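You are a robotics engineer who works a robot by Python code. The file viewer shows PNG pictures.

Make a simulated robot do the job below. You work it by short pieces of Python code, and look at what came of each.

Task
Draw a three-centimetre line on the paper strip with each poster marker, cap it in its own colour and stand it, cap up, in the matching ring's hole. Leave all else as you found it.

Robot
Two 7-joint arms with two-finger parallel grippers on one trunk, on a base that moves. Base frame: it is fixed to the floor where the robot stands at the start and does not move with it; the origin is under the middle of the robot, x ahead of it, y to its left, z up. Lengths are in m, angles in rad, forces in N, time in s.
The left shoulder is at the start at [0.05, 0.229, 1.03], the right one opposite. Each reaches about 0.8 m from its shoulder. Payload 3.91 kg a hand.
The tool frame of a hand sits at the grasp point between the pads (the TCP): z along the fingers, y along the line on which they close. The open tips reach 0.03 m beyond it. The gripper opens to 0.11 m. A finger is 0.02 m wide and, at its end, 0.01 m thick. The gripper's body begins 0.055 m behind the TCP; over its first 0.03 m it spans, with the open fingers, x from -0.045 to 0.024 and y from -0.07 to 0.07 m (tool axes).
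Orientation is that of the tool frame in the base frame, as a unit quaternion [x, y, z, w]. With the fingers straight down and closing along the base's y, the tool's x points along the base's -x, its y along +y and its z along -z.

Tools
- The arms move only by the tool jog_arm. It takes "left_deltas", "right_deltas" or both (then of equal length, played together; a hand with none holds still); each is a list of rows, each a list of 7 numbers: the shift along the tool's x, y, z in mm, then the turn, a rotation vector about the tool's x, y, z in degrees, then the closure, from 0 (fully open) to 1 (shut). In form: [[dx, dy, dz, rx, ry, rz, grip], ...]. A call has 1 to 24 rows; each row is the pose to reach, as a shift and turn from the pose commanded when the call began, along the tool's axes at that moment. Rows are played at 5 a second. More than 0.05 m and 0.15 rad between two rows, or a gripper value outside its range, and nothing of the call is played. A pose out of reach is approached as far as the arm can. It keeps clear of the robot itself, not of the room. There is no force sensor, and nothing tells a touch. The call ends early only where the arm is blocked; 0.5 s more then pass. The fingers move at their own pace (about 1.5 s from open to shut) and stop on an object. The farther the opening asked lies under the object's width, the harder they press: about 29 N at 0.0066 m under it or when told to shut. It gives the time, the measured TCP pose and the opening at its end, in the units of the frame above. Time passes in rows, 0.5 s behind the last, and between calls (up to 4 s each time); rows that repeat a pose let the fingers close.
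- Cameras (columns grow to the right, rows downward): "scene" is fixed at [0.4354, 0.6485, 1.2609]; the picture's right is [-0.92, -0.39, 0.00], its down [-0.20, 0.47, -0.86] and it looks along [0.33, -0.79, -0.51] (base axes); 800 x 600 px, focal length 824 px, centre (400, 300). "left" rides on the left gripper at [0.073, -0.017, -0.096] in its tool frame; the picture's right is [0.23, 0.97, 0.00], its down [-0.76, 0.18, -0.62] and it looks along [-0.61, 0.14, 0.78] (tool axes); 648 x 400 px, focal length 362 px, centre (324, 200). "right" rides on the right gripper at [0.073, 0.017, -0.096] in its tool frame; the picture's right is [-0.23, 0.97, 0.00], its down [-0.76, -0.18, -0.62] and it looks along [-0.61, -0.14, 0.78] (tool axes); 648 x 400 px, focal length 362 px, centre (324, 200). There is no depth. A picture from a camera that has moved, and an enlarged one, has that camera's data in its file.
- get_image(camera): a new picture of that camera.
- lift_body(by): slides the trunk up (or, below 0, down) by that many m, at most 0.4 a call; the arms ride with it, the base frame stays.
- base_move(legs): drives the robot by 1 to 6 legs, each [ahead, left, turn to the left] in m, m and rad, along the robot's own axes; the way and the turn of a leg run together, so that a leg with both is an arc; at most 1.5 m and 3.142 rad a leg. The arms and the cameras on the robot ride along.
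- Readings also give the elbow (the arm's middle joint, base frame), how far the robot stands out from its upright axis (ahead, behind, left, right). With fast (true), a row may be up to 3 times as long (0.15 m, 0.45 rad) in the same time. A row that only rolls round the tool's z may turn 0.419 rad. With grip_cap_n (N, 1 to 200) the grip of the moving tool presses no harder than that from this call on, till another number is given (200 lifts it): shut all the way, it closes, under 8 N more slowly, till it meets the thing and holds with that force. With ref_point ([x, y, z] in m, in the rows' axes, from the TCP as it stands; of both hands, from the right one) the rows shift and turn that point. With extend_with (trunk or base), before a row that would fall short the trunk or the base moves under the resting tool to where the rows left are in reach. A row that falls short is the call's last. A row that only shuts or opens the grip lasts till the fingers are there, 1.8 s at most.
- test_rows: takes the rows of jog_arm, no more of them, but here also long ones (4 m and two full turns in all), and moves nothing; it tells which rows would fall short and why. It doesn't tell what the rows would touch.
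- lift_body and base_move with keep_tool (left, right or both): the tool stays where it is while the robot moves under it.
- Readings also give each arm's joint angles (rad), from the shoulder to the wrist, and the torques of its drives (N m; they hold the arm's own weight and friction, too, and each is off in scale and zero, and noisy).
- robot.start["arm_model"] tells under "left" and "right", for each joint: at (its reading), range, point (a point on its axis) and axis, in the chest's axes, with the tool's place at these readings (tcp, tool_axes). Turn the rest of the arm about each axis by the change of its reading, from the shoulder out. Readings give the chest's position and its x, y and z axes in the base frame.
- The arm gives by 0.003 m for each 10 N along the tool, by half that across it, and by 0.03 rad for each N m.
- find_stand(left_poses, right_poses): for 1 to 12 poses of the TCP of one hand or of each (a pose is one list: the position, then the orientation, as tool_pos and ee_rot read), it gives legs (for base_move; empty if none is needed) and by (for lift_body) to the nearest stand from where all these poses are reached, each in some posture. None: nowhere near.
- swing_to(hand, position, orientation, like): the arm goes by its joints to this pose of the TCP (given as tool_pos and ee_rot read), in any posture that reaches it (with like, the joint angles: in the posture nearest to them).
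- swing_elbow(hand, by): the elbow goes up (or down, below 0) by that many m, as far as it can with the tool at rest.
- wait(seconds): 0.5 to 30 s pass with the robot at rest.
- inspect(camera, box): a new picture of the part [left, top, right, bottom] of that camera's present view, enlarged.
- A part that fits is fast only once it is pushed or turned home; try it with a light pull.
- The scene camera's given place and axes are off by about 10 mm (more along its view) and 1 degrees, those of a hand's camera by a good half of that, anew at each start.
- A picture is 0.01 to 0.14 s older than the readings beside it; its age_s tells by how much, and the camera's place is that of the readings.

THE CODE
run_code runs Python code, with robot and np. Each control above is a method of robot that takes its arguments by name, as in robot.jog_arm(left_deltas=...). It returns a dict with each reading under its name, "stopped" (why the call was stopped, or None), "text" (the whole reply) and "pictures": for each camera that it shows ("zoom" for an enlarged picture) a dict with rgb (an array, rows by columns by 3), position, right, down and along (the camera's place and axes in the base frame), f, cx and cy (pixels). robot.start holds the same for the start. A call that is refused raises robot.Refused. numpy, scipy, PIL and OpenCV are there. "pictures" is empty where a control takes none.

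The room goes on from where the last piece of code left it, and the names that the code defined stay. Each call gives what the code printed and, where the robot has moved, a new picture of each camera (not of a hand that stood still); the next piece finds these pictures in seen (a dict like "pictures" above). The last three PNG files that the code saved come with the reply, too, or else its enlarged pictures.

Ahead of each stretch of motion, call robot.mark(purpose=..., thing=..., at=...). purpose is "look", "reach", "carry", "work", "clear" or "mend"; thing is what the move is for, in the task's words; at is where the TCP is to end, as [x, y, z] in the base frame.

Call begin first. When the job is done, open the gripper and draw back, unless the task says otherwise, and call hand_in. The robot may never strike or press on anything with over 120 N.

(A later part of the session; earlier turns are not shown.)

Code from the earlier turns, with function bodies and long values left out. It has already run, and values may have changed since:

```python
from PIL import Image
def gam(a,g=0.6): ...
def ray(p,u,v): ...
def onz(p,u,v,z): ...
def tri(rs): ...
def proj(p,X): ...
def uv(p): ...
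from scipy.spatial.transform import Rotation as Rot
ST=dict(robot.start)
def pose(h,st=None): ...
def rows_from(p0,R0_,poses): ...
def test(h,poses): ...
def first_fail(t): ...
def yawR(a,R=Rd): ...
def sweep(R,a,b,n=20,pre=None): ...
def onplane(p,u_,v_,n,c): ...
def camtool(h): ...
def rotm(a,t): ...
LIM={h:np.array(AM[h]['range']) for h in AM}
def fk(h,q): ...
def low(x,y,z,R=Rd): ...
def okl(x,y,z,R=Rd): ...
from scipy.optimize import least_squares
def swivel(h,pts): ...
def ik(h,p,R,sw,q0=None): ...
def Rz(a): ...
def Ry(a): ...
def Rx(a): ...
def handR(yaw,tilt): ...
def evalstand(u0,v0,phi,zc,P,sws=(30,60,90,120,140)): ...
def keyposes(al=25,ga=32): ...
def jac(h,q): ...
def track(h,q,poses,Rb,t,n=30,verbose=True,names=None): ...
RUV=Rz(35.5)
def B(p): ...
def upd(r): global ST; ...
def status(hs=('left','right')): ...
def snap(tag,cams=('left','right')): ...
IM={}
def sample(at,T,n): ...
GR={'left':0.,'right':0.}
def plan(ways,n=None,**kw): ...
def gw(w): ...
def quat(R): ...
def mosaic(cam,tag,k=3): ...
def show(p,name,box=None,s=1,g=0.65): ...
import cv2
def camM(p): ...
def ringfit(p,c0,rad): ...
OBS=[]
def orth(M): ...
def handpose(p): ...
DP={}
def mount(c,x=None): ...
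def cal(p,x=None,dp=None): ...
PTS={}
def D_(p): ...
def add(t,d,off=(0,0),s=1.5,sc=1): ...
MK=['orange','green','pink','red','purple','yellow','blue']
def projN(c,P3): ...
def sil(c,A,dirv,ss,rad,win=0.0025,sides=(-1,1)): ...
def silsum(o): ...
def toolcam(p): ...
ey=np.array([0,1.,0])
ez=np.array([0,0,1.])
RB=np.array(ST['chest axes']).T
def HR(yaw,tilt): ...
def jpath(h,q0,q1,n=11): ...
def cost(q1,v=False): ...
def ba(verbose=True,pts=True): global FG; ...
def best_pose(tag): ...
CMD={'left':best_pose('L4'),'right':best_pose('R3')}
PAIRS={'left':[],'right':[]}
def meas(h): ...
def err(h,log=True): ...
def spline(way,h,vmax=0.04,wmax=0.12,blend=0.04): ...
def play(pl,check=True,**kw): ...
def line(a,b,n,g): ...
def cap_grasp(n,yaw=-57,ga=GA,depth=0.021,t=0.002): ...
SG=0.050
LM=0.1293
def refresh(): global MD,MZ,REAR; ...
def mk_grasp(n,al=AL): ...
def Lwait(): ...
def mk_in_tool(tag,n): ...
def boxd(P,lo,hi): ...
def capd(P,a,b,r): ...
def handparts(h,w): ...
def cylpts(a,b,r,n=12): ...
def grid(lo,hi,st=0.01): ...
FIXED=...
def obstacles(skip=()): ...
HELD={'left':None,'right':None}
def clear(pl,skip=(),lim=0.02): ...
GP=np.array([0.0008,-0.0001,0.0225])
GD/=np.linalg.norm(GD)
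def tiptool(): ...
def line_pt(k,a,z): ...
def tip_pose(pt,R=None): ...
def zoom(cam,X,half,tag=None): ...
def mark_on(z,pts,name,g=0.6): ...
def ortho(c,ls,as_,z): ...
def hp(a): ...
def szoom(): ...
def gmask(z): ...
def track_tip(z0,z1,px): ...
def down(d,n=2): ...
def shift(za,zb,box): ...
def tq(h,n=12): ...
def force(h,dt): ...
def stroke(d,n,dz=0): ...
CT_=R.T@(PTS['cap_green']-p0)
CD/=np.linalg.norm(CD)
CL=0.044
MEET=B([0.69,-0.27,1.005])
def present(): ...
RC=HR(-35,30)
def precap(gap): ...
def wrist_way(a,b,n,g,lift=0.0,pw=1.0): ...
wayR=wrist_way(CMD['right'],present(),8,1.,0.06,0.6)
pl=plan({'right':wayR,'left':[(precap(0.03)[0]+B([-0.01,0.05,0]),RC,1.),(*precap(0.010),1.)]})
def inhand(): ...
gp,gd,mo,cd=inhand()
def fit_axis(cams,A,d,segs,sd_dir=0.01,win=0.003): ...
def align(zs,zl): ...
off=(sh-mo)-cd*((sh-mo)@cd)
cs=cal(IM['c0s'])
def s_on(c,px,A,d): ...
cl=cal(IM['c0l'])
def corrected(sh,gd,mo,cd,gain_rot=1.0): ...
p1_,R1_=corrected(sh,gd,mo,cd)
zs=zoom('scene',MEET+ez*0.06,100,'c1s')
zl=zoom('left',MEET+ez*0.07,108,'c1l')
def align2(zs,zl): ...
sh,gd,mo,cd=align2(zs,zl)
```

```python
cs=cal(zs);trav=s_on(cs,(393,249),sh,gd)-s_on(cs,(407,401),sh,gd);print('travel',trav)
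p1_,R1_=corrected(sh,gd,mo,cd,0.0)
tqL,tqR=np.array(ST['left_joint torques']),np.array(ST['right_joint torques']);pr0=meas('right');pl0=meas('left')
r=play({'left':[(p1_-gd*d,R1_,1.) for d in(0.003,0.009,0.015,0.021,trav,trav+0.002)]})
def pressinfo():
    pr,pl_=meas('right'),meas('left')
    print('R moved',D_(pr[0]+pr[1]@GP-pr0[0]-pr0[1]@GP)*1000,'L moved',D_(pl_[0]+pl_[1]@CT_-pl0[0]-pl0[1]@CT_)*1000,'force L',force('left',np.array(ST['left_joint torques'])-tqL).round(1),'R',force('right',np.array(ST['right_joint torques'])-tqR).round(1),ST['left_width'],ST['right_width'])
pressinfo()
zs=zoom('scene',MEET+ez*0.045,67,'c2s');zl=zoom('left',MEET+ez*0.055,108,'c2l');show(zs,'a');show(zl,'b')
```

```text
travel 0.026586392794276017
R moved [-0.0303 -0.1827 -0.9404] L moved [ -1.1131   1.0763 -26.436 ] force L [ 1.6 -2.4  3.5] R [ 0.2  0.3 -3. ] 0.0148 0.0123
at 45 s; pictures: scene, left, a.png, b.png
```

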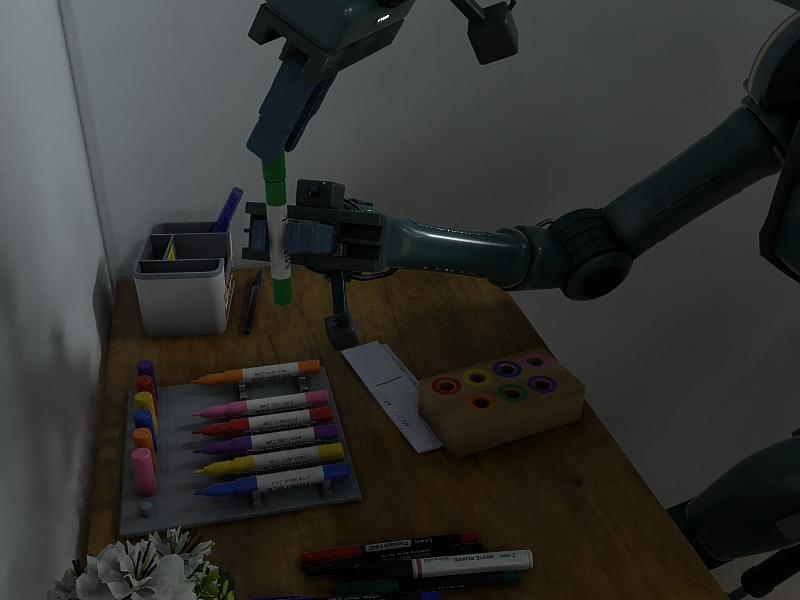

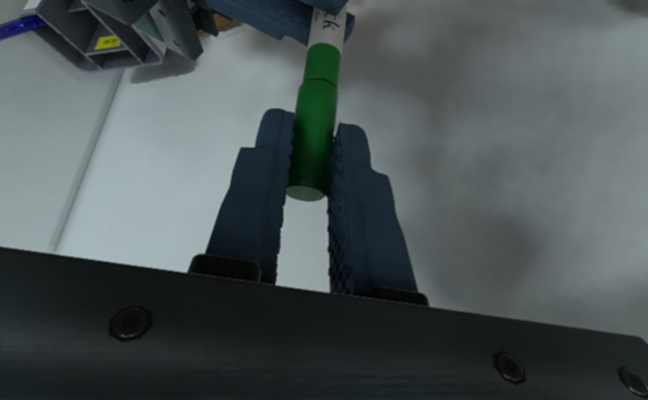

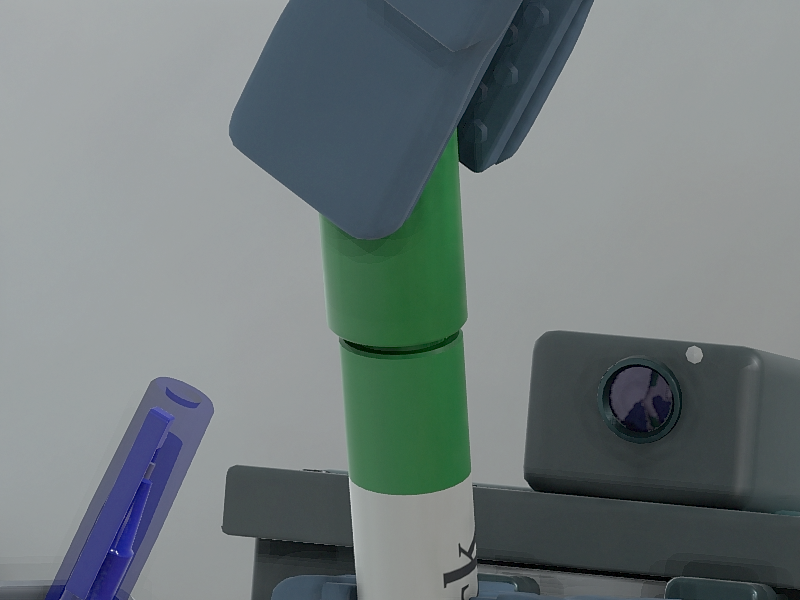

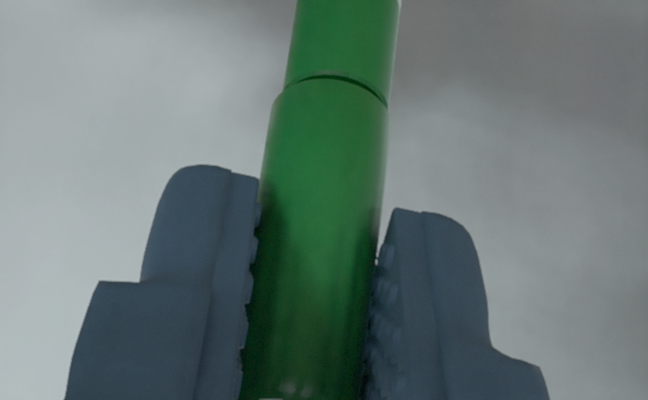

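```python
def push(d,n=2):
    pc,Rc=CMD['left'];play({'left':[(pc-gd*d*k/n,Rc,1.) for k in range(1,n+1)]});pressinfo()
push(0.005)
zs=zoom('scene',MEET+ez*0.045,67,'c3s');zl=zoom('left',MEET+ez*0.055,108,'c3l');show(zs,'a');show(zl,'b')
```

```text
R moved [ 0.8858 -1.2245 -3.4915] L moved [ -2.1686   0.4763 -27.8301] force L [ 0.9 -0.5 10.2] R [ 2.  -1.8 -7.8] 0.0148 0.0123
at 46 s; pictures: scene, a.png, b.png
```

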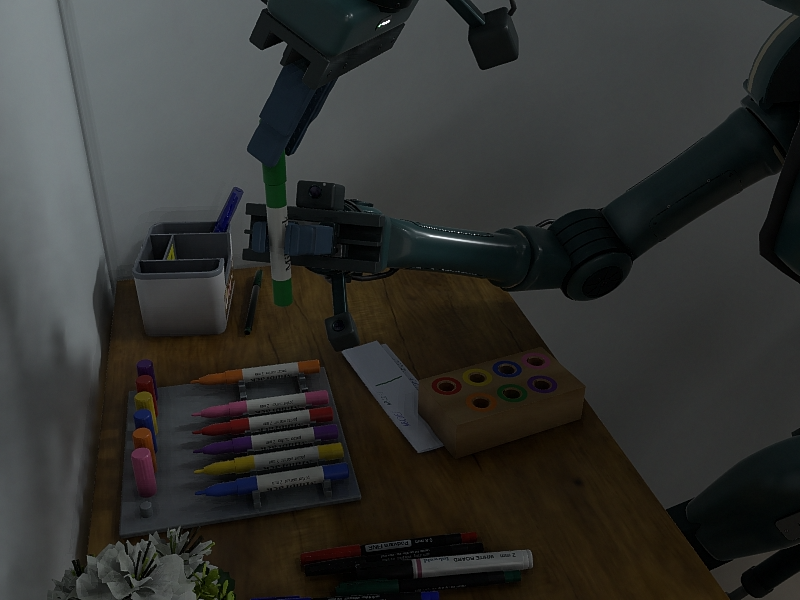

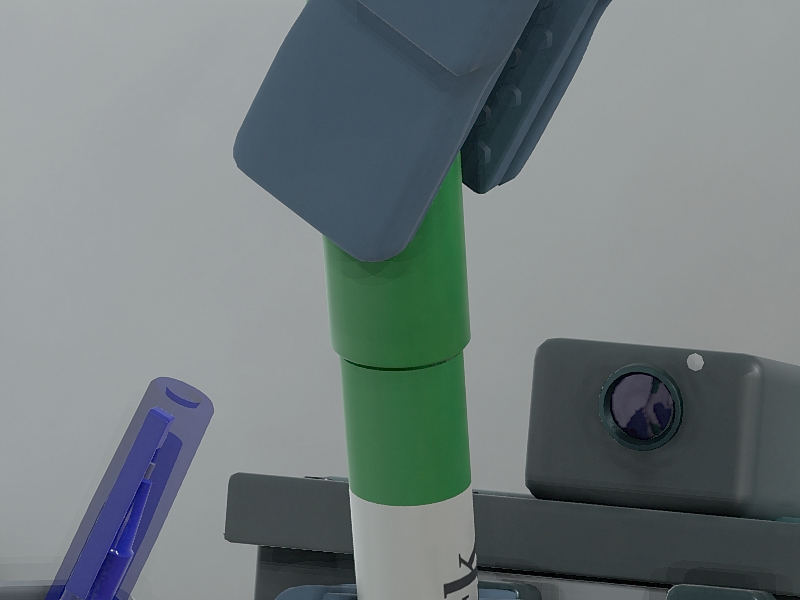

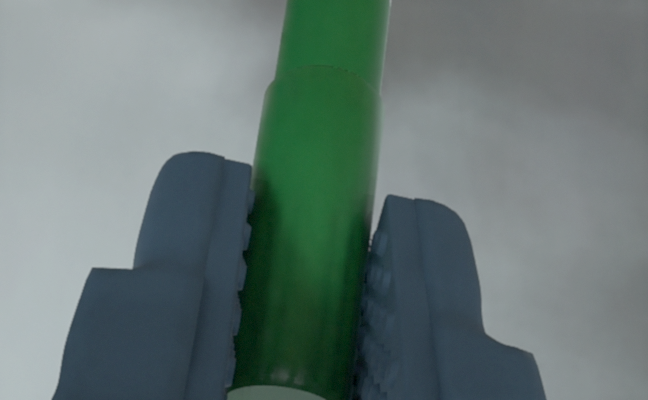

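```python
push(0.004)
zs=zoom('scene',MEET+ez*0.045,67,'c4s');zl=zoom('left',MEET+ez*0.055,108,'c4l')
ims=[Image.fromarray(gam(IM[t]['rgb'],0.55)).crop((300,280,500,540)).resize((400,520),Image.LANCZOS) for t in('c2s','c3s','c4s')]
W=Image.new('RGB',(1200,520));[W.paste(i,(400*k,0)) for k,i in enumerate(ims)];W.save('a.png')
```

```text
R moved [ 0.189  -0.8411 -3.697 ] L moved [ -1.4525   0.7183 -29.1187] force L [-1.   1.  16.5] R [  2.4  -2.8 -11.9] 0.0148 0.0123
at 47 s; pictures: scene, a.png
```

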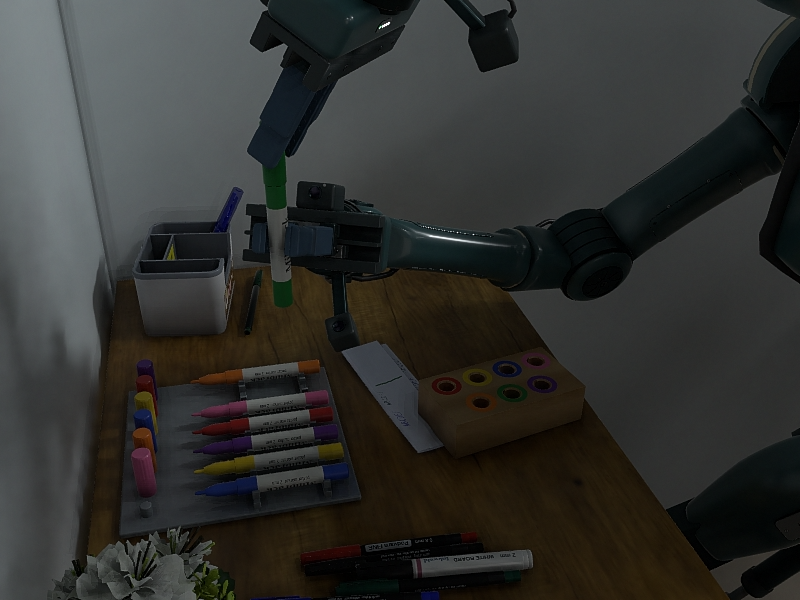

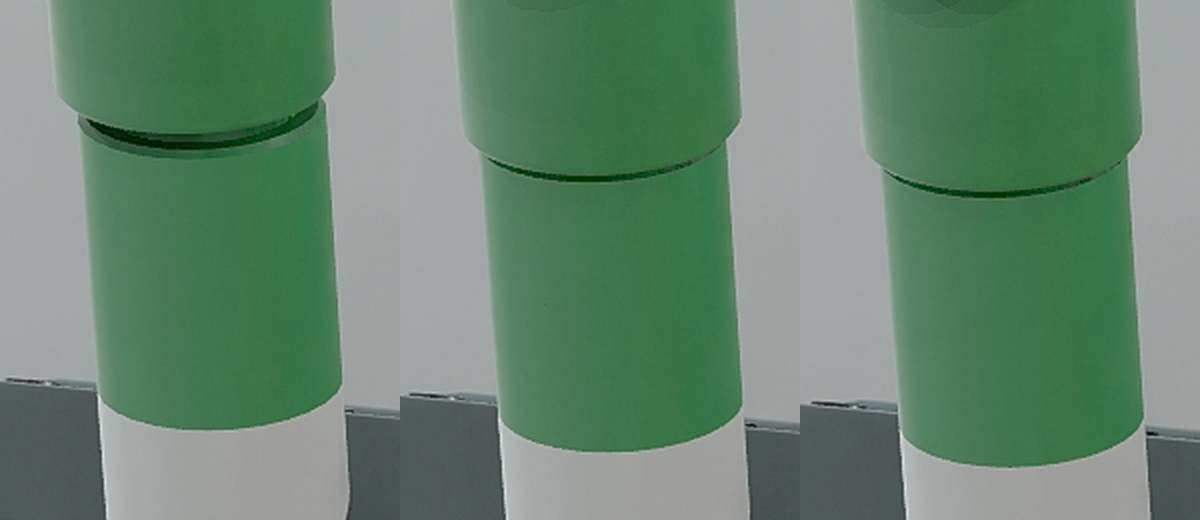

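```python
push(-0.014,4)
zs=zoom('scene',MEET+ez*0.045,67,'c5s')
ims=[Image.fromarray(gam(IM[t]['rgb'],0.55)).crop((300,280,500,540)).resize((400,520),Image.LANCZOS) for t in('c4s','c5s')]
W=Image.new('RGB',(800,520));[W.paste(i,(400*k,0)) for k,i in enumerate(ims)];W.save('a.png')
```

```text
R moved [-0.515  -0.5369  2.2534] L moved [ -2.3954   0.4949 -24.0174] force L [ 0.3  1.3 -0.2] R [-1.5 -3.2 -0. ] 0.0148 0.0123
at 48 s; pictures: scene, right, left, a.png
```

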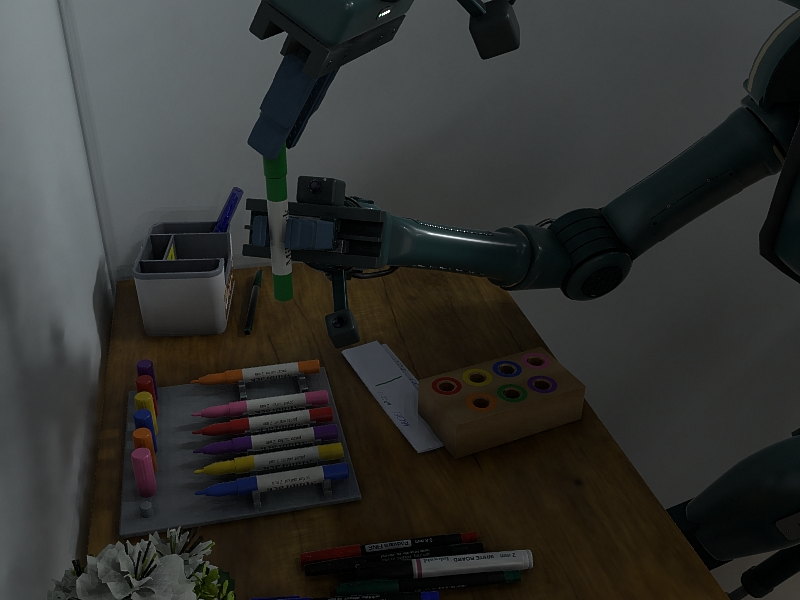

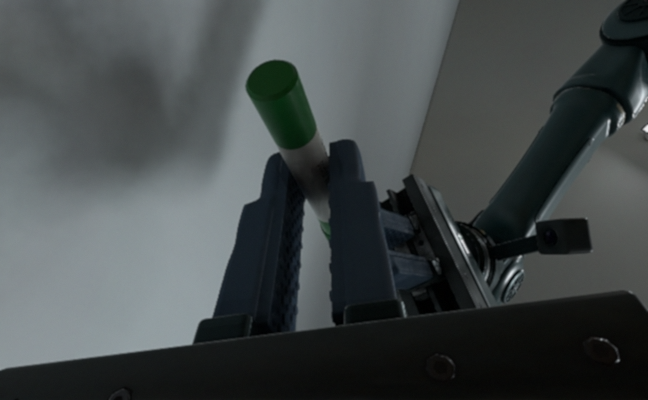

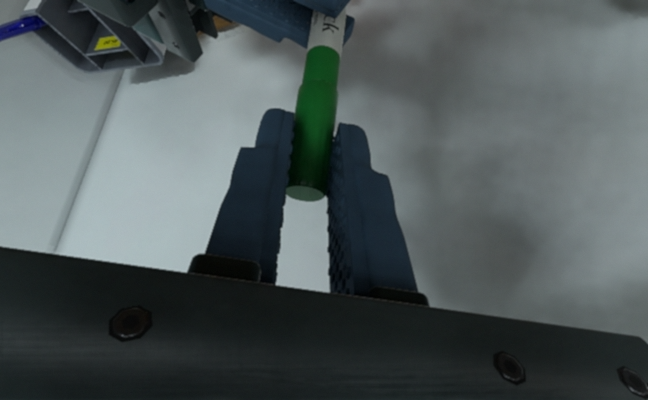

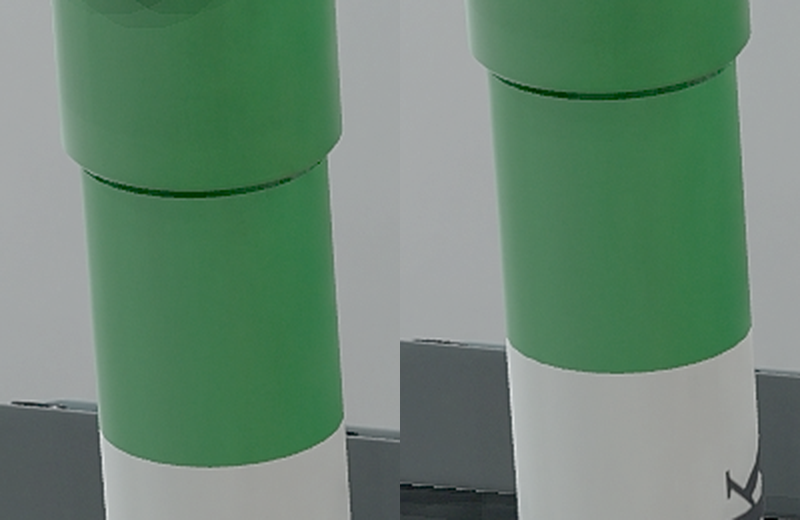

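```python
for t in('R7','R8'):
    c=cal(IM[t]);c['position']=np.array(c['position'])
    for n in MK:
        x,y=proj(c,PTS['ring_'+n])
        if 130<x<1800 and 115<y<800:
            X=PTS['ring_'+n];cc=dict(c);c2,rad,e=ringfit(cc,proj(c,X),0.0152);OBS.append((t,'ring_'+n,c2,0.7));print(t,n,(c2-[x,y]).round(1),round(rad,4))
ba(pts=['ring_'+n for n in MK]+['knot','cap_pink','tip_pink']);refresh()
c=cal(IM['R8'],dp=DP['R8']);im=gam(c['rgb'],0.45).copy()
for n in('yellow','red','blue'):
    for r_,dz,col in((0.008,0.0015,(0,255,0)),(0.008,0.030,(0,255,255)),(0.008,0.035,(255,255,0))):
        for a in np.linspace(0,6.28,24):
            x,y=proj(c,PTS['ring_'+n]+[r_*np.cos(a),r_*np.sin(a),-dz]);im[int(y),int(x)]=col
Image.fromarray(im).crop((1270,90,1570,700)).resize((600,1220),Image.LANCZOS).save('a.png')
```

```text
R7 orange [-6.4  0.2] 0.0152
R7 red [-6.   0.1] 0.0151
R7 yellow [-6.5  0.5] 0.0151
R8 orange [ 0.2 -4.1] 0.0151
R8 green [-0.  -3.7] 0.015
R8 red [ 0.5 -4.1] 0.015
R8 yellow [ 0.3 -3.9] 0.015
R8 blue [ 0.3 -3.8] 0.015
cost 48.26552028113372 243
[('R1', 'finger', array([0. , 4.3])), ('R1', 'finger', array([-1.9, -5.5])), ('L1', 'finger', array([-1.2,  4.6])), ('L4', 'finger', array([2.7, 2.5])), ('S2', 'sfinger', array([4.9, 5.2])), ('S2', 'sfinger', array([ 0.5, -3.9])), ('S2', 'sfinger', array([-3.6,  1.8]))]
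left [-0.0068  0.0054  0.0071 -0.0021  0.0094  0.0033] [0.0003 0.0003 0.0007 0.0013 0.0014 0.0013]
right [ 0.0029  0.003   0.0066  0.003   0.0016 -0.0049] [0.0004 0.0003 0.0007 0.0017 0.0017 0.0015]
scene [ 0.0103 -0.0164 -0.0054  0.0123  0.0135 -0.0071] [0.0015 0.0013 0.0015 0.0021 0.0021 0.0012]
fg [0.0096 0.0298 0.0008] [0.0001 0.0007 0.0002]
{'L1': array([-0.2, -0.6, -0.1, -0.2,  0. , -0.8]), 'L3': array([ 0.1,  0.2,  0.1,  0. , -0.1,  0.4]), 'L4': array([ 0.1, -0.6,  0. , -0.1,  0. ,  0.1]), 'L6': array([ 0. ,  0.2, -0.1,  0.4,  0. ,  0.2]), 'R1': array([ 0.4, -0.1,  0.2, -0.2, -0.1,  0.1]), 'R2': array([-0.2,  0.1,  0.6,  1. , -0.5, -0.2]), 'R3': array([ 0.1,  0.1,  0.1,  0. ,  0.1, -0.2]), 'R4': array([ 0. ,  0.3, -0.8, -0.4,  0.2,  0.2]), 'R7': array([-0.5,  0.3,  0. ,  0. ,  0.1, -0. ]), 'R8': array([ 0.4, -0. ,  0.1,  0. , -0.1, -0.1]), 'zr0': array([-0.3, -0. , -0.3, -0.1,  0.5,  0.1])}
ring_orange [ 0.5096 -0.3254  0.7896]; ring_green [ 0.4764 -0.3328  0.7895]; ring_pink [ 0.4344 -0.3789  0.7896]; ring_red [ 0.534  -0.3569  0.7896]; ring_purple [ 0.4432 -0.3401  0.7895]; ring_yellow [ 0.5007 -0.3642  0.7895]; ring_blue [ 0.4676 -0.3716  0.7895]; knot [ 0.4425 -0.2451  0.7492]; cap_pink [ 0.8132 -0.309   0.7972]; tip_pink [ 0.7737 -0.3903  0.7688]; 
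sd pt [0.0006 0.0005 0.0009]
at 48 s; pictures: a.png
```

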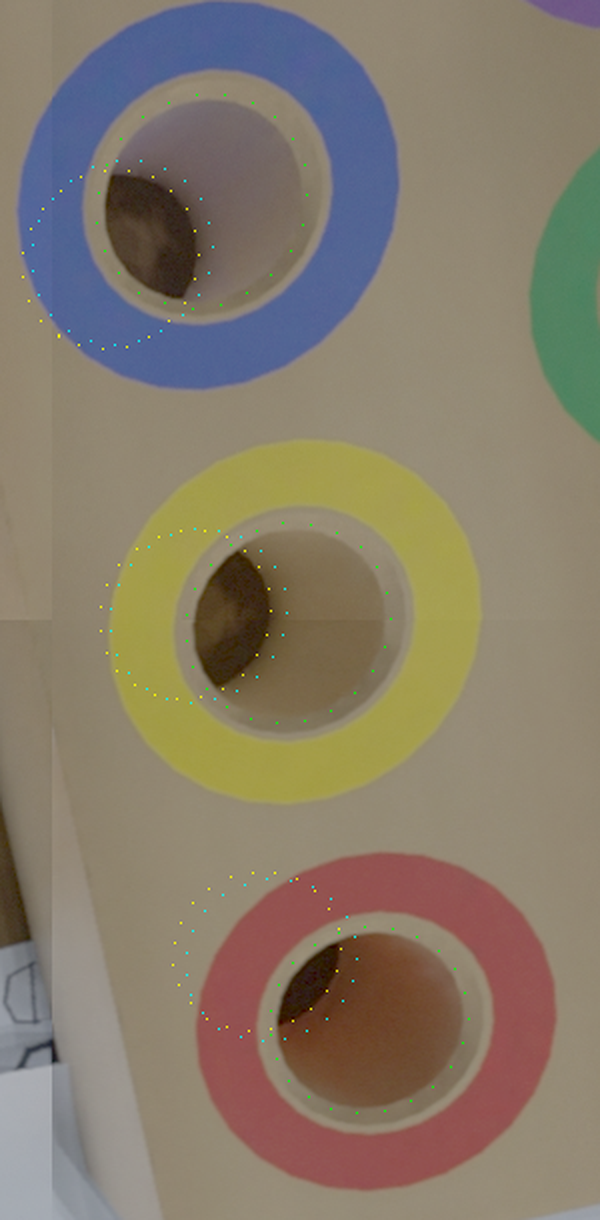

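```python
def armpath(h,ps):
    q=np.array(ST[h+'_joint angles'],float);out=[];tb=np.array(ST['chest position']);_,pp,Rp,_=jac(h,q)
    for p1,R1,g in ps:
        p1,R1=RB.T@(p1-tb),RB.T@R1;dv=Rot.from_matrix(R1@Rp.T).as_rotvec()
        for s in(0.25,0.5,0.75,1,1):
            J,p,R,pts=jac(h,q);e=np.r_[pp+(p1-pp)*s-p,Rot.from_matrix(Rot.from_rotvec(dv*s).as_matrix()@Rp@R.T).as_rotvec()]
            q=q+J.T@np.linalg.solve(J@J.T+1e-5*np.eye(6),e)
        pp,Rp=p1,R1;pts=fk(h,q)[2]@RB.T+tb;out.append((q.copy(),pts[1],pts[3],pts[5]))
    return out
FIXED['desk']=grid((.385,-.72,.749),(.87,0,.749),.015)
def check(pl,skip=('desk',),lim=0.02):
    out=clear(pl,skip,lim);n=len(next(iter(pl.values())))
    full={h:pl.get(h,[(*CMD[h],GR[h])]*n) for h in('left','right')};A={h:armpath(h,full[h]) for h in full};O=obstacles();msg={}
    for h in A:
        o='left' if h=='right' else 'right'
        for i,(q,s,e,w) in enumerate(A[h]):
            po,Ro,_=full[o][i];_,so,eo,wo=A[o][i]
            loc=np.vstack([grid((-.025,-.06,-.1),(.025,.06,.03),.03)@RUV,cylpts((0,0,-.1),(0,0,-.235),.048,4),[[.1,0,-.11]]]+([cylpts(*HELD[o])] if HELD[o] else []))
            OO=dict(O);OO['other']=np.vstack([loc@Ro.T+po,cylpts(eo,wo,.045,8)])
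            for k,P in OO.items():
                d=min(capd(P,e,w,.045).min(),capd(P,e,e+1e-4,.066).min(),capd(P,s,e,.055).min())
                if d<0.035 and d<msg.get((h,k),(9,))[0]: msg[h,k]=(d,i)
        print(h,'margin %.2f'%min(np.min(np.minimum(a[0]-LIM[h][:,0],LIM[h][:,1]-a[0])) for a in A[h]),'end elbow',D_(A[h][-1][2]).round(2),end='; ')
    print('arms:',[(k,round(v[0]*1000),v[1]) for k,v in msg.items()])
    return out,msg
LC=0.137
def marker_in_left(zs,zl):
    """capped marker's rear end and direction in the left tool frame"""
    pl_,Rl=meas('left');top=pl_+Rl@CT_;d=Rl@CD
    A,d=fit_axis([cal(zs),cal(zl)],top,d,[[(0.046,0.056,0.0071),(0.060,0.07,0.0071),(0.105,0.132,0.0071),(0.03,0.04,0.0077)],[(0.046,0.057,0.0071),(0.031,0.04,0.0077)]],sd_dir=0.01)
    return Rl.T@(A-pl_),Rl.T@d
zs=zoom('scene',MEET+ez*0.015,150,'c6s');zl=zoom('left',MEET+ez*0.055,108,'c6l')
a_,d_=marker_in_left(zs,zl);print(a_,d_,CT_,CD)
pr,Rr=meas('right');pl_,Rl=meas('left');print('rear by R',Rl.T@(pr+Rr@(GP-GD*SG)-pl_),Rl.T@Rr@-GD,'by L',CT_+CD*LC,a_+d_*LC)
def Rwait(): return B([0.72,-0.50,0.93]),HR(0,25)
def ins_pose(n,h,top,d,yaw=-77.8):
    """marker upright over ring n, its rear end h above the block top"""
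    R=HR(yaw,30);ax=np.cross(R@d,-ez);R=Rot.from_rotvec(ax).as_matrix()@R
    return PTS['ring_'+n]+ez*h-R@(top+d*LC),R
def carry_plan(n,top,d):
    pr,Rr=CMD['right'];pl_,Rl=CMD['left'];g=gw(0.024)
    back=(pr+B([-0.012,-0.026,0]),Rr)
    wayR=[(*back,g,2)]+wrist_way(back,Rwait(),6,g,0.03,0.7);wayR[-1]=(*Rwait(),gw(0.017));wayR[-2]=(*wayR[-2][:2],gw(0.017))
    hi=ins_pose(n,0.125,top,d);hv=ins_pose(n,0.005,top,d)
    wayL=[(pl_+B([0.004,0.01,0.003]),Rl,1.,8),(pl_+B([-0.09,0.03,0]),HR(-55,30),1.),(*hi,1.),(*hv,1.,1.5)]
    return plan({'right':wayR,'left':wayL})
HELD['right']=None;HELD['left']=(CT_+CD*0.006,CT_+CD*(LC-0.007),0.0075);GR['right']=gw(0.024)
pl=carry_plan('green',a_,d_);o=check(pl,lim=0.025);GR['right']=1.
print(robot.test_rows(**{h+'_deltas':rows_from(*CMD[h],pl[h]) for h in pl})['text'])
```

```text
fit n 84 x [ 0.1 -0.5  0.8 -0.4] dr -0.16 res 0.09
[-0.0095 -0.0001  0.0115] [ 0.5051 -0.0008  0.8631] [-0.009   0.      0.0112] [0.5054 0.     0.8629]
rear by R [0.0587 0.0003 0.127 ] [ 0.5096 -0.006   0.8604] by L [0.0602 0.     0.1294] [ 0.0597 -0.0002  0.1297]
rows 19 close: [('r-fing/other', 2, 0), ('l-held/other', -4, 0), ('l-held/block', 6, 18)]
left margin 0.21 end elbow [0.5  0.06 1.18]; right margin 0.33 end elbow [ 0.36 -0.61  1.09]; arms: [(('right', 'desk'), 35, 0)]
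every row is in reach
at 48 s; pictures: scene, 685_zoom.png, 687_zoom.png
```

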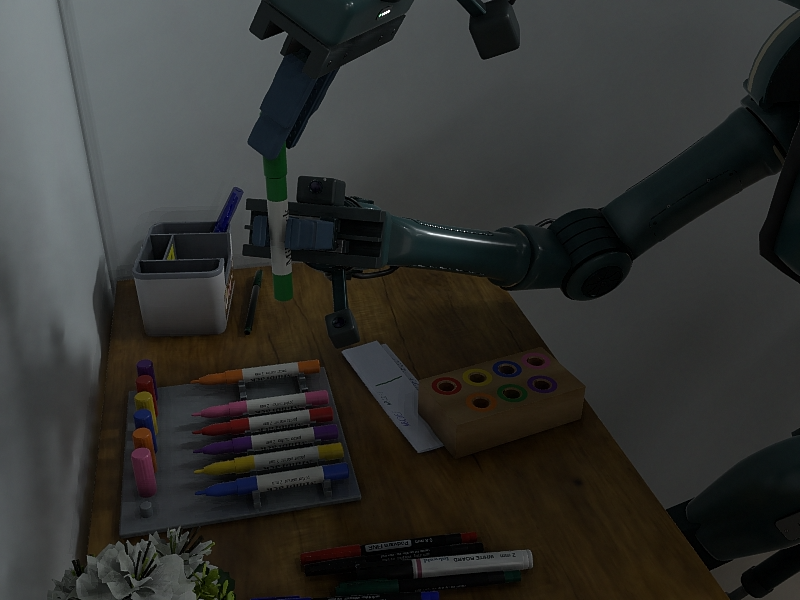

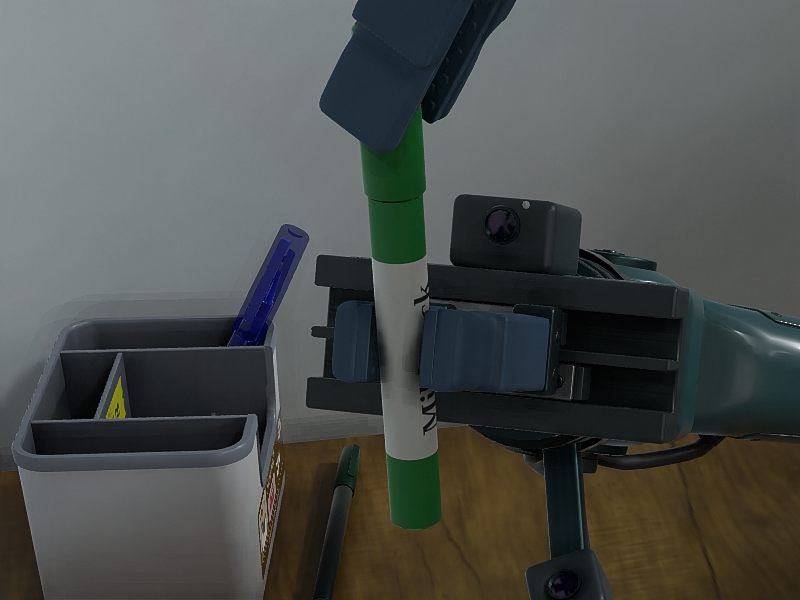

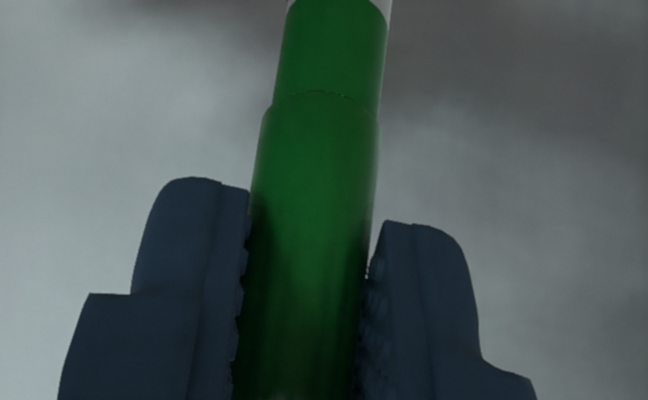

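```python
def rebase(h,apply=True):
    Pp=PAIRS[h];c0=np.mean([a[0] for a in Pp],0)
    def res(x):
        Rr=Rot.from_rotvec(x[3:]).as_matrix()
        return np.concatenate([np.r_[(c0+x[:3]+Rr@(pc-c0)-p)/0.0008,Rot.from_matrix(Rr@Rc@R.T).as_rotvec()/0.003] for pc,Rc,p,R in Pp])
    s=least_squares(res,np.zeros(6),x_scale=1e-3);x=s.x;Rr=Rot.from_rotvec(x[3:]).as_matrix()
    print(h,'rebase',(x*1000).round(1),'rms',np.sqrt((s.fun**2).mean()).round(2))
    if apply:
        T=lambda p,R:(c0+x[:3]+Rr@(p-c0),Rr@R)
        CMD[h]=T(*CMD[h]);PAIRS[h]=[(*T(pc,Rc),p,R) for pc,Rc,p,R in Pp]
rebase('left');rebase('right')
LC=0.1345;TOP,TD=a_,d_
GR['right']=gw(0.024)
pl=carry_plan('green',TOP,TD)
pl={'left':[(*CMD['left'],1.)]+pl['left'],'right':[(*CMD['right'],gw(0.024))]+pl['right']}
robot.mark(purpose='carry',thing='green poster marker',at=list(pl['left'][-1][0]))
r=play(pl);err('left');err('right');status()
def hover_info(n,tag):
    pl_,Rl=meas('left');e=pl_+Rl@(TOP+TD*LC);d=Rl@TD
    print('rear - ring',D_(e-PTS['ring_'+n])*1000,'dir',D_(d))
    zs=zoom('scene',PTS['ring_'+n]+ez*0.025,67,tag);c=cal(zs)
    return e,d,zs
e,d,zs=hover_info('green','h0s');mark_on(zs,[e,PTS['ring_green']],'a')
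```

```text
left rebase [-2.1  1.7  0.9 -5.  -3.8 -4.9] rms 0.99
right rebase [ 0.4 -0.  -0.2 -0.6  0.8 -0.3] rms 0.83
left meas-cmd (tool; mm, mrad) [ 1.3  0.5  0.4 -3.   1.6  3.6]
right meas-cmd (tool; mm, mrad) [ 0.1 -0.6 -1.3 -1.9 -1.3 -5.4]
left tcp [ 0.4739 -0.3189  0.9334] w 0.0148 elbow [0.495 0.058 1.184] q [ 2.26  0.66 -2.01  2.3   1.68 -0.79  0.62] sw 117
right tcp [ 0.7193 -0.5002  0.9304] w 0.0168 elbow [ 0.36  -0.61   1.095] q [ 1.8   0.2  -1.75  1.    1.64 -1.18  0.46] sw 103
t 52.8 chest [ 0.1241 -0.2346  1.03  ] [0.2388, -0.1216, 0.264] [0.678, 0.295, 0.473, 0.34]
rear - ring [0.7857 1.3416 3.995 ] dir [ 0.004   0.0025 -1.    ]
at 53 s; pictures: scene, right, left, a.png
```

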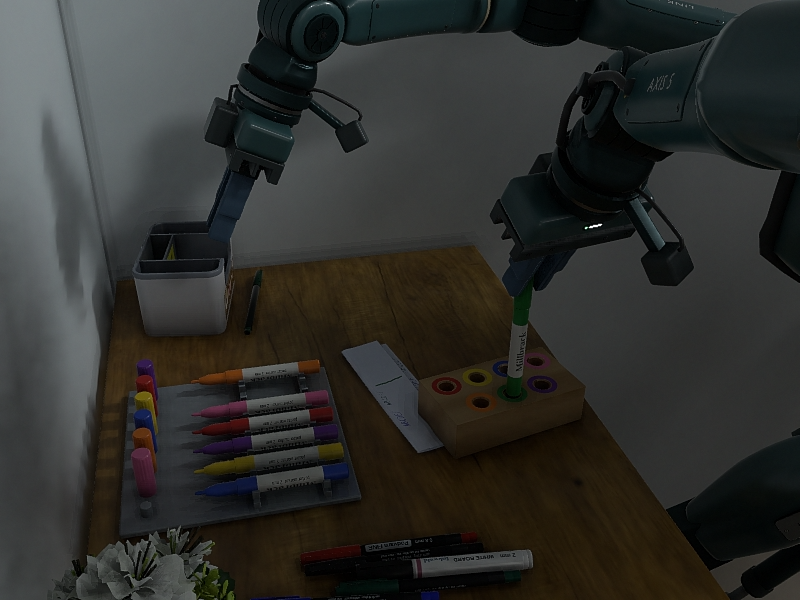

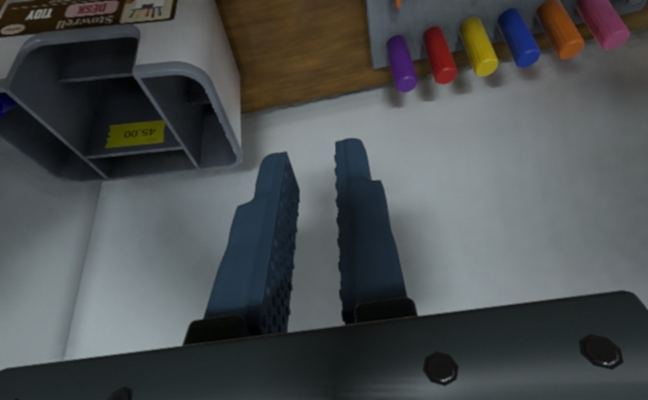

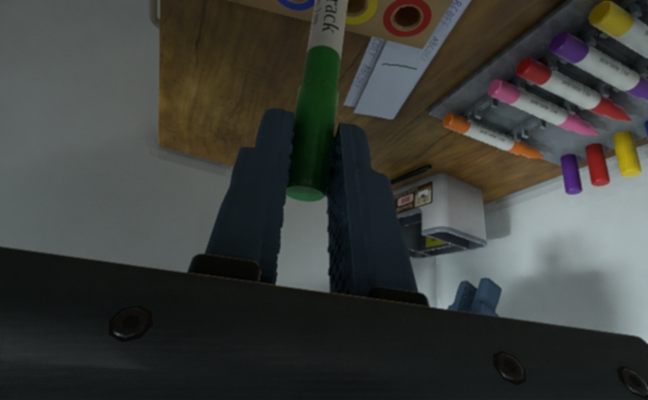

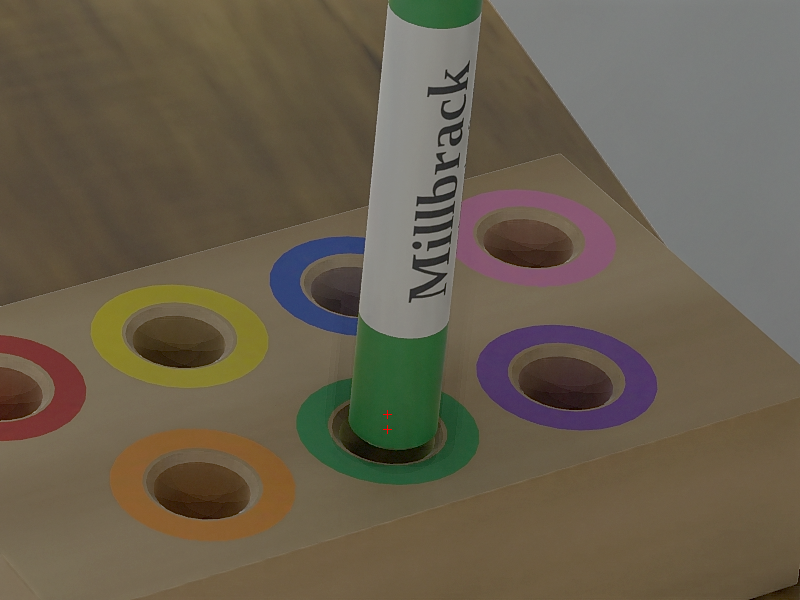

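```python
def edge1d(c,P3):
    img=cv2.GaussianBlur(c['rgb'].astype(np.float32),(0,0),0.8); lg=np.log(img+8); ch=lg-lg.mean(2,keepdims=True)*0.6
    uu,vv=projN(c,P3);sm=cv2.remap(ch,(uu-0.5)[None].astype(np.float32),(vv-0.5)[None].astype(np.float32),cv2.INTER_LINEAR)[0]
    return sm
def first_edge(sm,frac=0.35):
    g=np.linalg.norm(sm[4:]-sm[:-4],axis=1);ks=np.where(g>frac*g.max())[0];k=ks[0]+np.argmax(g[ks[0]:ks[0]+6]);return k+2
def hover_fit(n,e,d,zs):
    c=cal(zs);ring=PTS['ring_'+n]
    o=sil(c,e,-d,np.r_[np.linspace(0.024,0.05,14)],0.0071,0.003);o2=sil(c,e,-d,np.linspace(0.004,0.018,10),0.0071,0.003)
    o=np.vstack([o,o2])
    s=least_squares(lambda x:np.r_[(x[0]+x[1]*o[:,0]+o[:,1]*0.007-o[:,2])/0.00015,x[1]/0.01],[np.median(o[:,2]-o[:,1]*0.007),0],loss='cauchy',x_scale=[1e-3,1e-2]).x
    nn=np.cross(-d,e-c['position']);nn/=np.linalg.norm(nn);tc=c['position']-e;tc-=d*(tc@d);tc/=np.linalg.norm(tc)
    ss=np.linspace(-0.008,0.005,131);k=first_edge(edge1d(c,e+nn*s[0]+tc*0.0061+np.outer(ss,d)))
    view=(e-c['position'])/np.linalg.norm(e-c['position']);dn=np.cross(view,nn);dn*=np.sign(dn@d)
    m=np.array([s[0],ss[k]*(d@dn)]);Hm=np.array([nn,dn]);_,Rl=CMD['left'];fy=Rl[:,1];fx=np.cross(fy,ez)
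    Cv=0.0006**2*np.outer(fy,fy)+0.0012**2*np.outer(fx,fx)+0.0009**2*np.outer(ez,ez)
    dx=Cv@Hm.T@np.linalg.solve(Hm@Cv@Hm.T+np.diag([0.0002,0.0003])**2,m)
    print('lateral %.2f mm slope %.1f mrad, end lower by %.2f mm; fix'%(s[0]*1e3,s[1]*1e3,ss[k]*1e3),D_(dx)*1000,'=> rear - ring',D_(e+dx-ring)*1000)
    return e+dx
e2=hover_fit('green',e,d,zs)
zl=zoom('left',e+ez*0.09,160,'h0l')
pl_,Rl=meas('left');A,dd=fit_axis([cal(zs),cal(zl)],e,-d,[[(0.024,0.06,0.0071),(0.004,0.018,0.0071)],[(0.062,0.09,0.0071)]]);print(D_(A-PTS['ring_green'])*1000,D_(dd))
mark_on(zs,[e2],'a')
```

```text
lateral -0.90 mm slope 1.9 mrad, end lower by 2.20 mm; fix [-0.2891  1.5424 -1.0851] => rear - ring [0.4966 2.884  2.9099]
  fit n 42 x [ 0.8  1.2  0.5 -3.7] dr -0.25 res 0.23
[0.3047 2.7199 3.9965] [-0.0006 -0.0042  1.    ]
at 53 s; pictures: a.png
```

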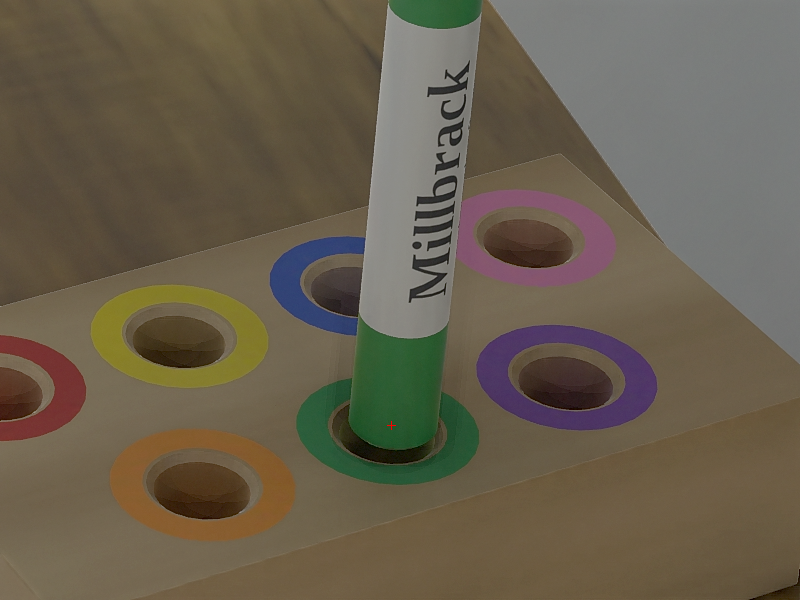

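```python
pc,Rc=CMD['left'];off=PTS['ring_green']-e2;h0=-off[2];off[2]=0;tqL=np.array(ST['left_joint torques'])
robot.mark(purpose='carry',thing='green poster marker',at=list(pc+off-ez*(h0+0.033)))
r=play({'left':[(pc+off-ez*dz,Rc,1.) for dz in(0,0.002,0.006,0.011,h0+0.012)]})
err('left',False);e3,d3,zs=hover_info('green','h1s');print(force('left',np.array(ST['left_joint torques'])-tqL))
print(shift(IM['h0s'],zs,(480,330,660,430)),zs['cx']-IM['h0s']['cx'],zs['cy']-IM['h0s']['cy']);show(zs,'a')
```

```text
left meas-cmd (tool; mm, mrad) [ 1.3 -0.6 -0.9 -2.4  1.7  2.6]
rear - ring [-0.9785 -1.1511 -9.7898] dir [ 0.0029  0.0024 -1.    ]
[0.5429 1.2764 1.7049]
(array([-0.13, -0.08], dtype=float32), 0.99) 0.0 0.0
at 54 s; pictures: scene, left, a.png
```

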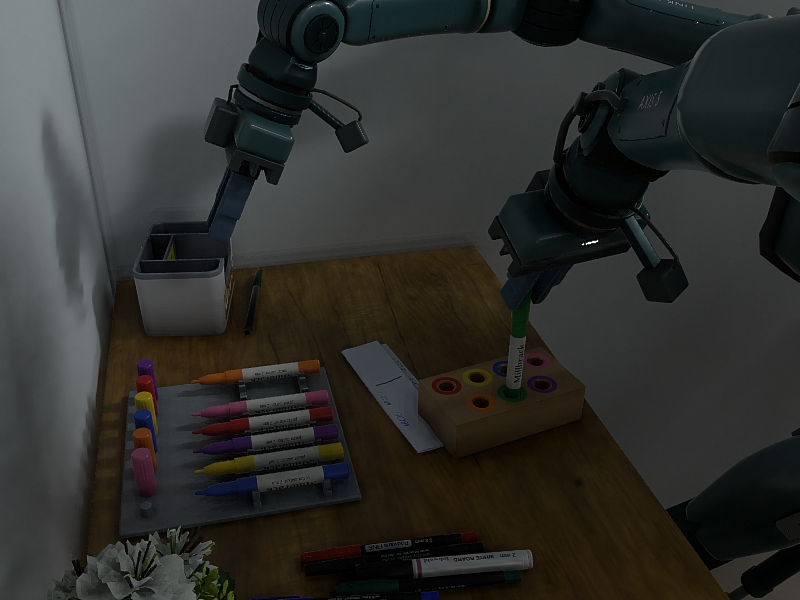

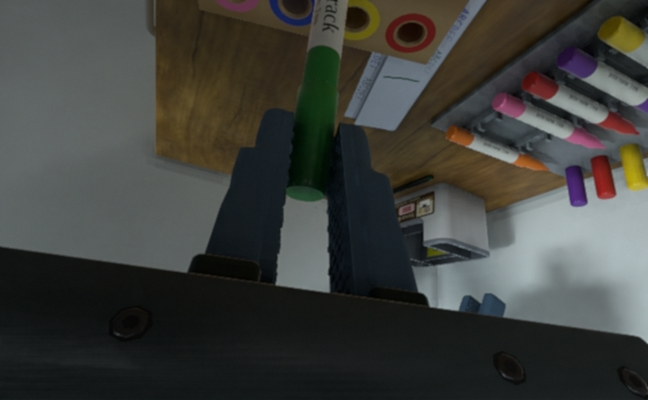

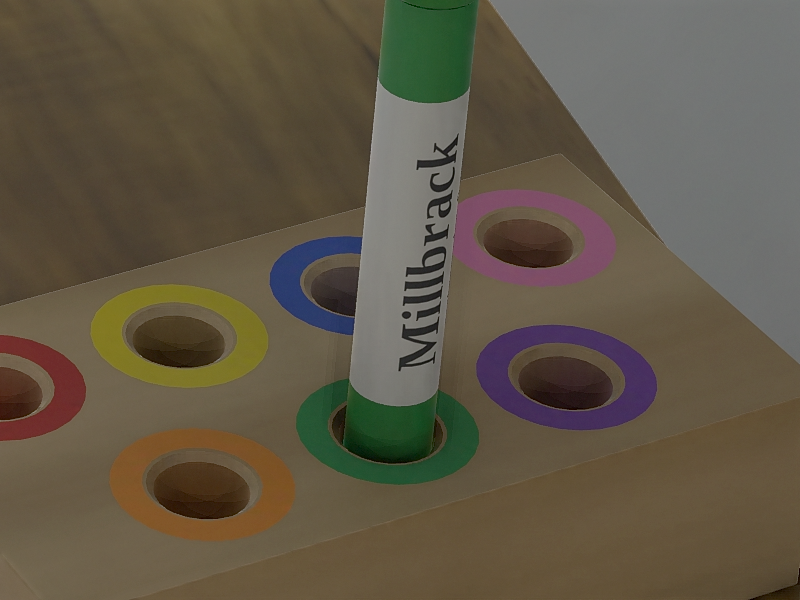

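```python
pc,Rc=CMD['left']
r=play({'left':[(pc-ez*dz,Rc,1.) for dz in(0.007,0.015,0.020,0.022)]})
e3,d3,za=hover_info('green','h2s');print(force('left',np.array(ST['left_joint torques'])-tqL))
robot.mark(purpose='clear',thing='green poster marker',at=list(CMD['left'][0]))
r=play({'left':[(*CMD['left'],gw(0.022))]})
zb=zoom('scene',PTS['ring_green']+ez*0.025,67,'h3s');print('marker',shift(za,zb,(375,130,450,230)),'block',shift(IM['h0s'],zb,(480,330,660,430)),ST['left_width']);show(zb,'a')
STAND=['green'];HELD['left']=None
```

```text
rear - ring [  0.4644  -2.1269 -32.0775] dir [ 0.004   0.0045 -1.    ]
[-0.008   0.9073  5.4141]
marker (array([1.88, 3.29], dtype=float32), 0.99) block (array([-1.14, -0.28], dtype=float32), 0.99) 0.0218
at 56 s; pictures: scene, left, a.png
```

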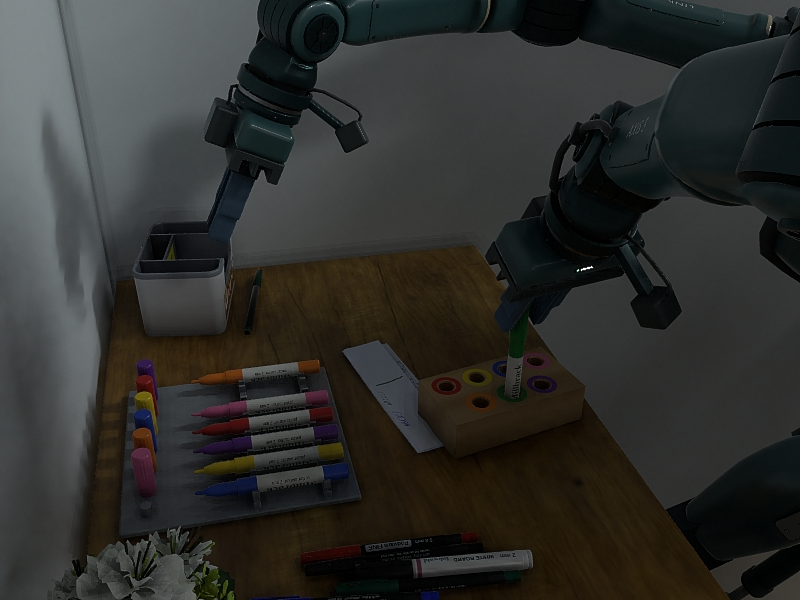

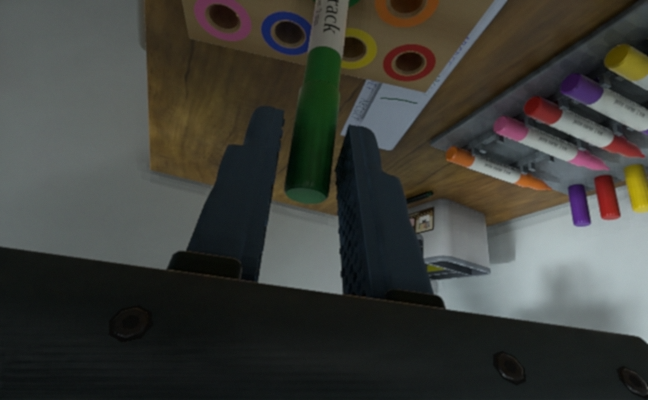

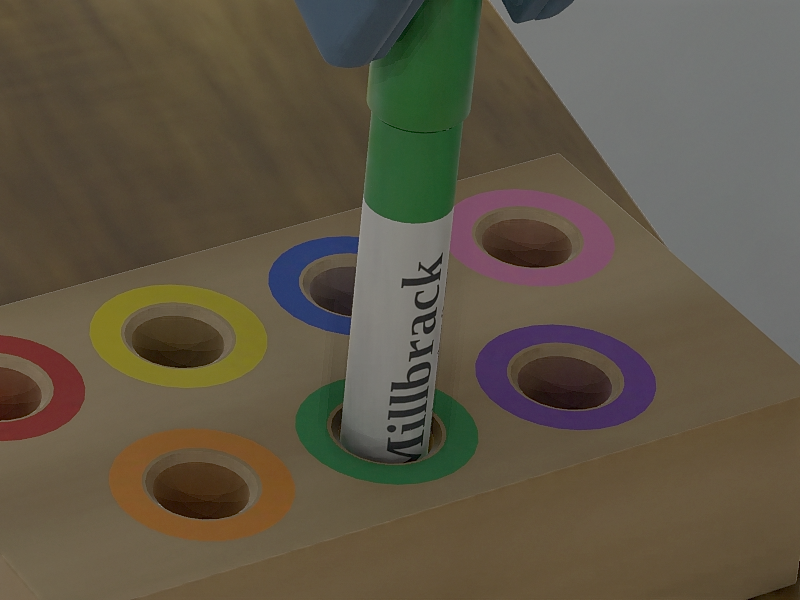

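```python
MP=dict(r=0.0071,s1=0.0205,s2=0.0785)
def mk_model(x,gp0,gd0,c,MP):
    gp=gp0+x[:3];gd=Rot.from_rotvec([0,x[3],0]).apply(gd0)+ey*x[4];gd/=np.linalg.norm(gd);A=gp-gd*SG;r=MP['r']
    up=c['position']-A;up-=gd*(up@gd);D=np.linalg.norm(up);up/=D;sd=np.cross(gd,up);sd*=np.sign(sd[1])
    circ=lambda s,rr,a:A+gd*s+rr*(np.cos(a)*up+np.sin(a)*sd)
    P=[];T=[];at=np.arccos(r/D)
    for sg,ss in((-1,np.linspace(.003,.026,14)),(1,np.linspace(.003,.028,14))):
        for s in ss: P.append(circ(s,r,sg*at));T.append(circ(s+1e-4,r,sg*at))
    for s,rr,aa in((MP['s1'],r,np.linspace(-1.1,1.1,16)),(MP['s2'],r,np.linspace(-1.0,-0.1,7)),(0.0,r-0.001,np.linspace(2.4,3.9,10))):
        for a in aa: P.append(circ(s,rr,a));T.append(circ(s,rr,a+0.01))
    return np.array(projN(c,np.array(P))).T,np.array(projN(c,np.array(T))).T,gp,gd
def edge_search(c,pp,nn,w):
    if 'ch' not in c:
        img=cv2.GaussianBlur(c['rgb'].astype(np.float32),(0,0),0.8); lg=np.log(img+8); c['ch']=lg-lg.mean(2,keepdims=True)*0.6
    ts=np.arange(-w,w+.01,0.5);G=pp[:,None]+nn[:,None]*ts[None,:,None]-0.5
    sm=cv2.remap(c['ch'],G[...,0].astype(np.float32),G[...,1].astype(np.float32),cv2.INTER_LINEAR)
    g=np.linalg.norm(sm[:,4:]-sm[:,:-4],axis=2);k=g.argmax(1);ww=np.clip(g-0.6*g.max(1,keepdims=True),0,None)*(abs(np.arange(g.shape[1])[None]-k[:,None])<6)
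    return pp+nn*((ww@ts[2:-2])/(ww.sum(1)+1e-9))[:,None]
GP0,GD0=GP.copy(),GD.copy()
def fit_inhand(p,free=False,x0=None,name=None):
    c=toolcam(p);x=np.zeros(8) if x0 is None else np.r_[x0,0,0,0]
    mp=lambda x:dict(r=MP['r']+x[5],s1=MP['s1']+x[6],s2=MP['s2']+x[7])
    for w in(22,9,4):
        a,b,_,_=mk_model(x,GP0,GD0,c,mp(x));t=(b-a)/np.linalg.norm(b-a,axis=1)[:,None];nn=np.c_[-t[:,1],t[:,0]];E=edge_search(c,a,nn,w)
        pri=np.array([2e-5,1e-3,2e-5,1e-3,.01,1e-3,2e-3,2e-3]) if free else np.array([.003,.001,.003,.02,.01,1e-7,1e-7,1e-7])
        s=least_squares(lambda x:np.r_[((mk_model(x,GP0,GD0,c,mp(x))[0]-E)*nn).sum(1)/0.5,x/pri],x,loss='cauchy',f_scale=max(1,w/3),x_scale=pri);x=s.x
    a,_,gp,gd=mk_model(x,GP0,GD0,c,mp(x));rr=np.median(abs(s.fun[:-8]))*0.5
    print('in hand',(x[:5]*1000).round(2),'res px %.2f'%rr,'inl',(abs(s.fun[:-8])<2).sum(),'/',len(a),'tip shift',((gp+gd*(LM-SG)-GP0-GD0*(LM-SG))*1000).round(2))
    if name:
        im=gam(p['rgb']).copy()
        for u_,v_ in a: cv2.circle(im,(int(u_),int(v_)),1,(255,0,0),-1)
        Image.fromarray(im).crop((650,120,1100,760)).save(name+'.png')
    return gp,gd,rr,mp(x)
MP=fit_inhand(IM['R7'],True)[3];print(MP)
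for t in('R6','R7','R8'): fit_inhand(IM[t],name='a')
```

```text
in hand [  0.    -0.02   0.   -18.59  11.23] res px 0.16 inl 59 / 61 tip shift [-0.61  0.87 -1.34]
{'r': np.float64(0.00719507886520476), 's1': np.float64(0.0218975698046943), 's2': np.float64(0.0768073197565284)}
in hand [  0.04  -0.17   0.2  -14.16   1.52] res px 0.22 inl 54 / 61 tip shift [-0.43 -0.05 -0.82]
in hand [  0.01  -0.03  -0.01 -18.54  11.05] res px 0.15 inl 59 / 61 tip shift [-0.6   0.85 -1.34]
in hand [ -0.04  -0.04   0.33 -24.61  12.02] res px 0.16 inl 59 / 61 tip shift [-0.84  0.92 -1.45]
at 56 s; pictures: a.png
```

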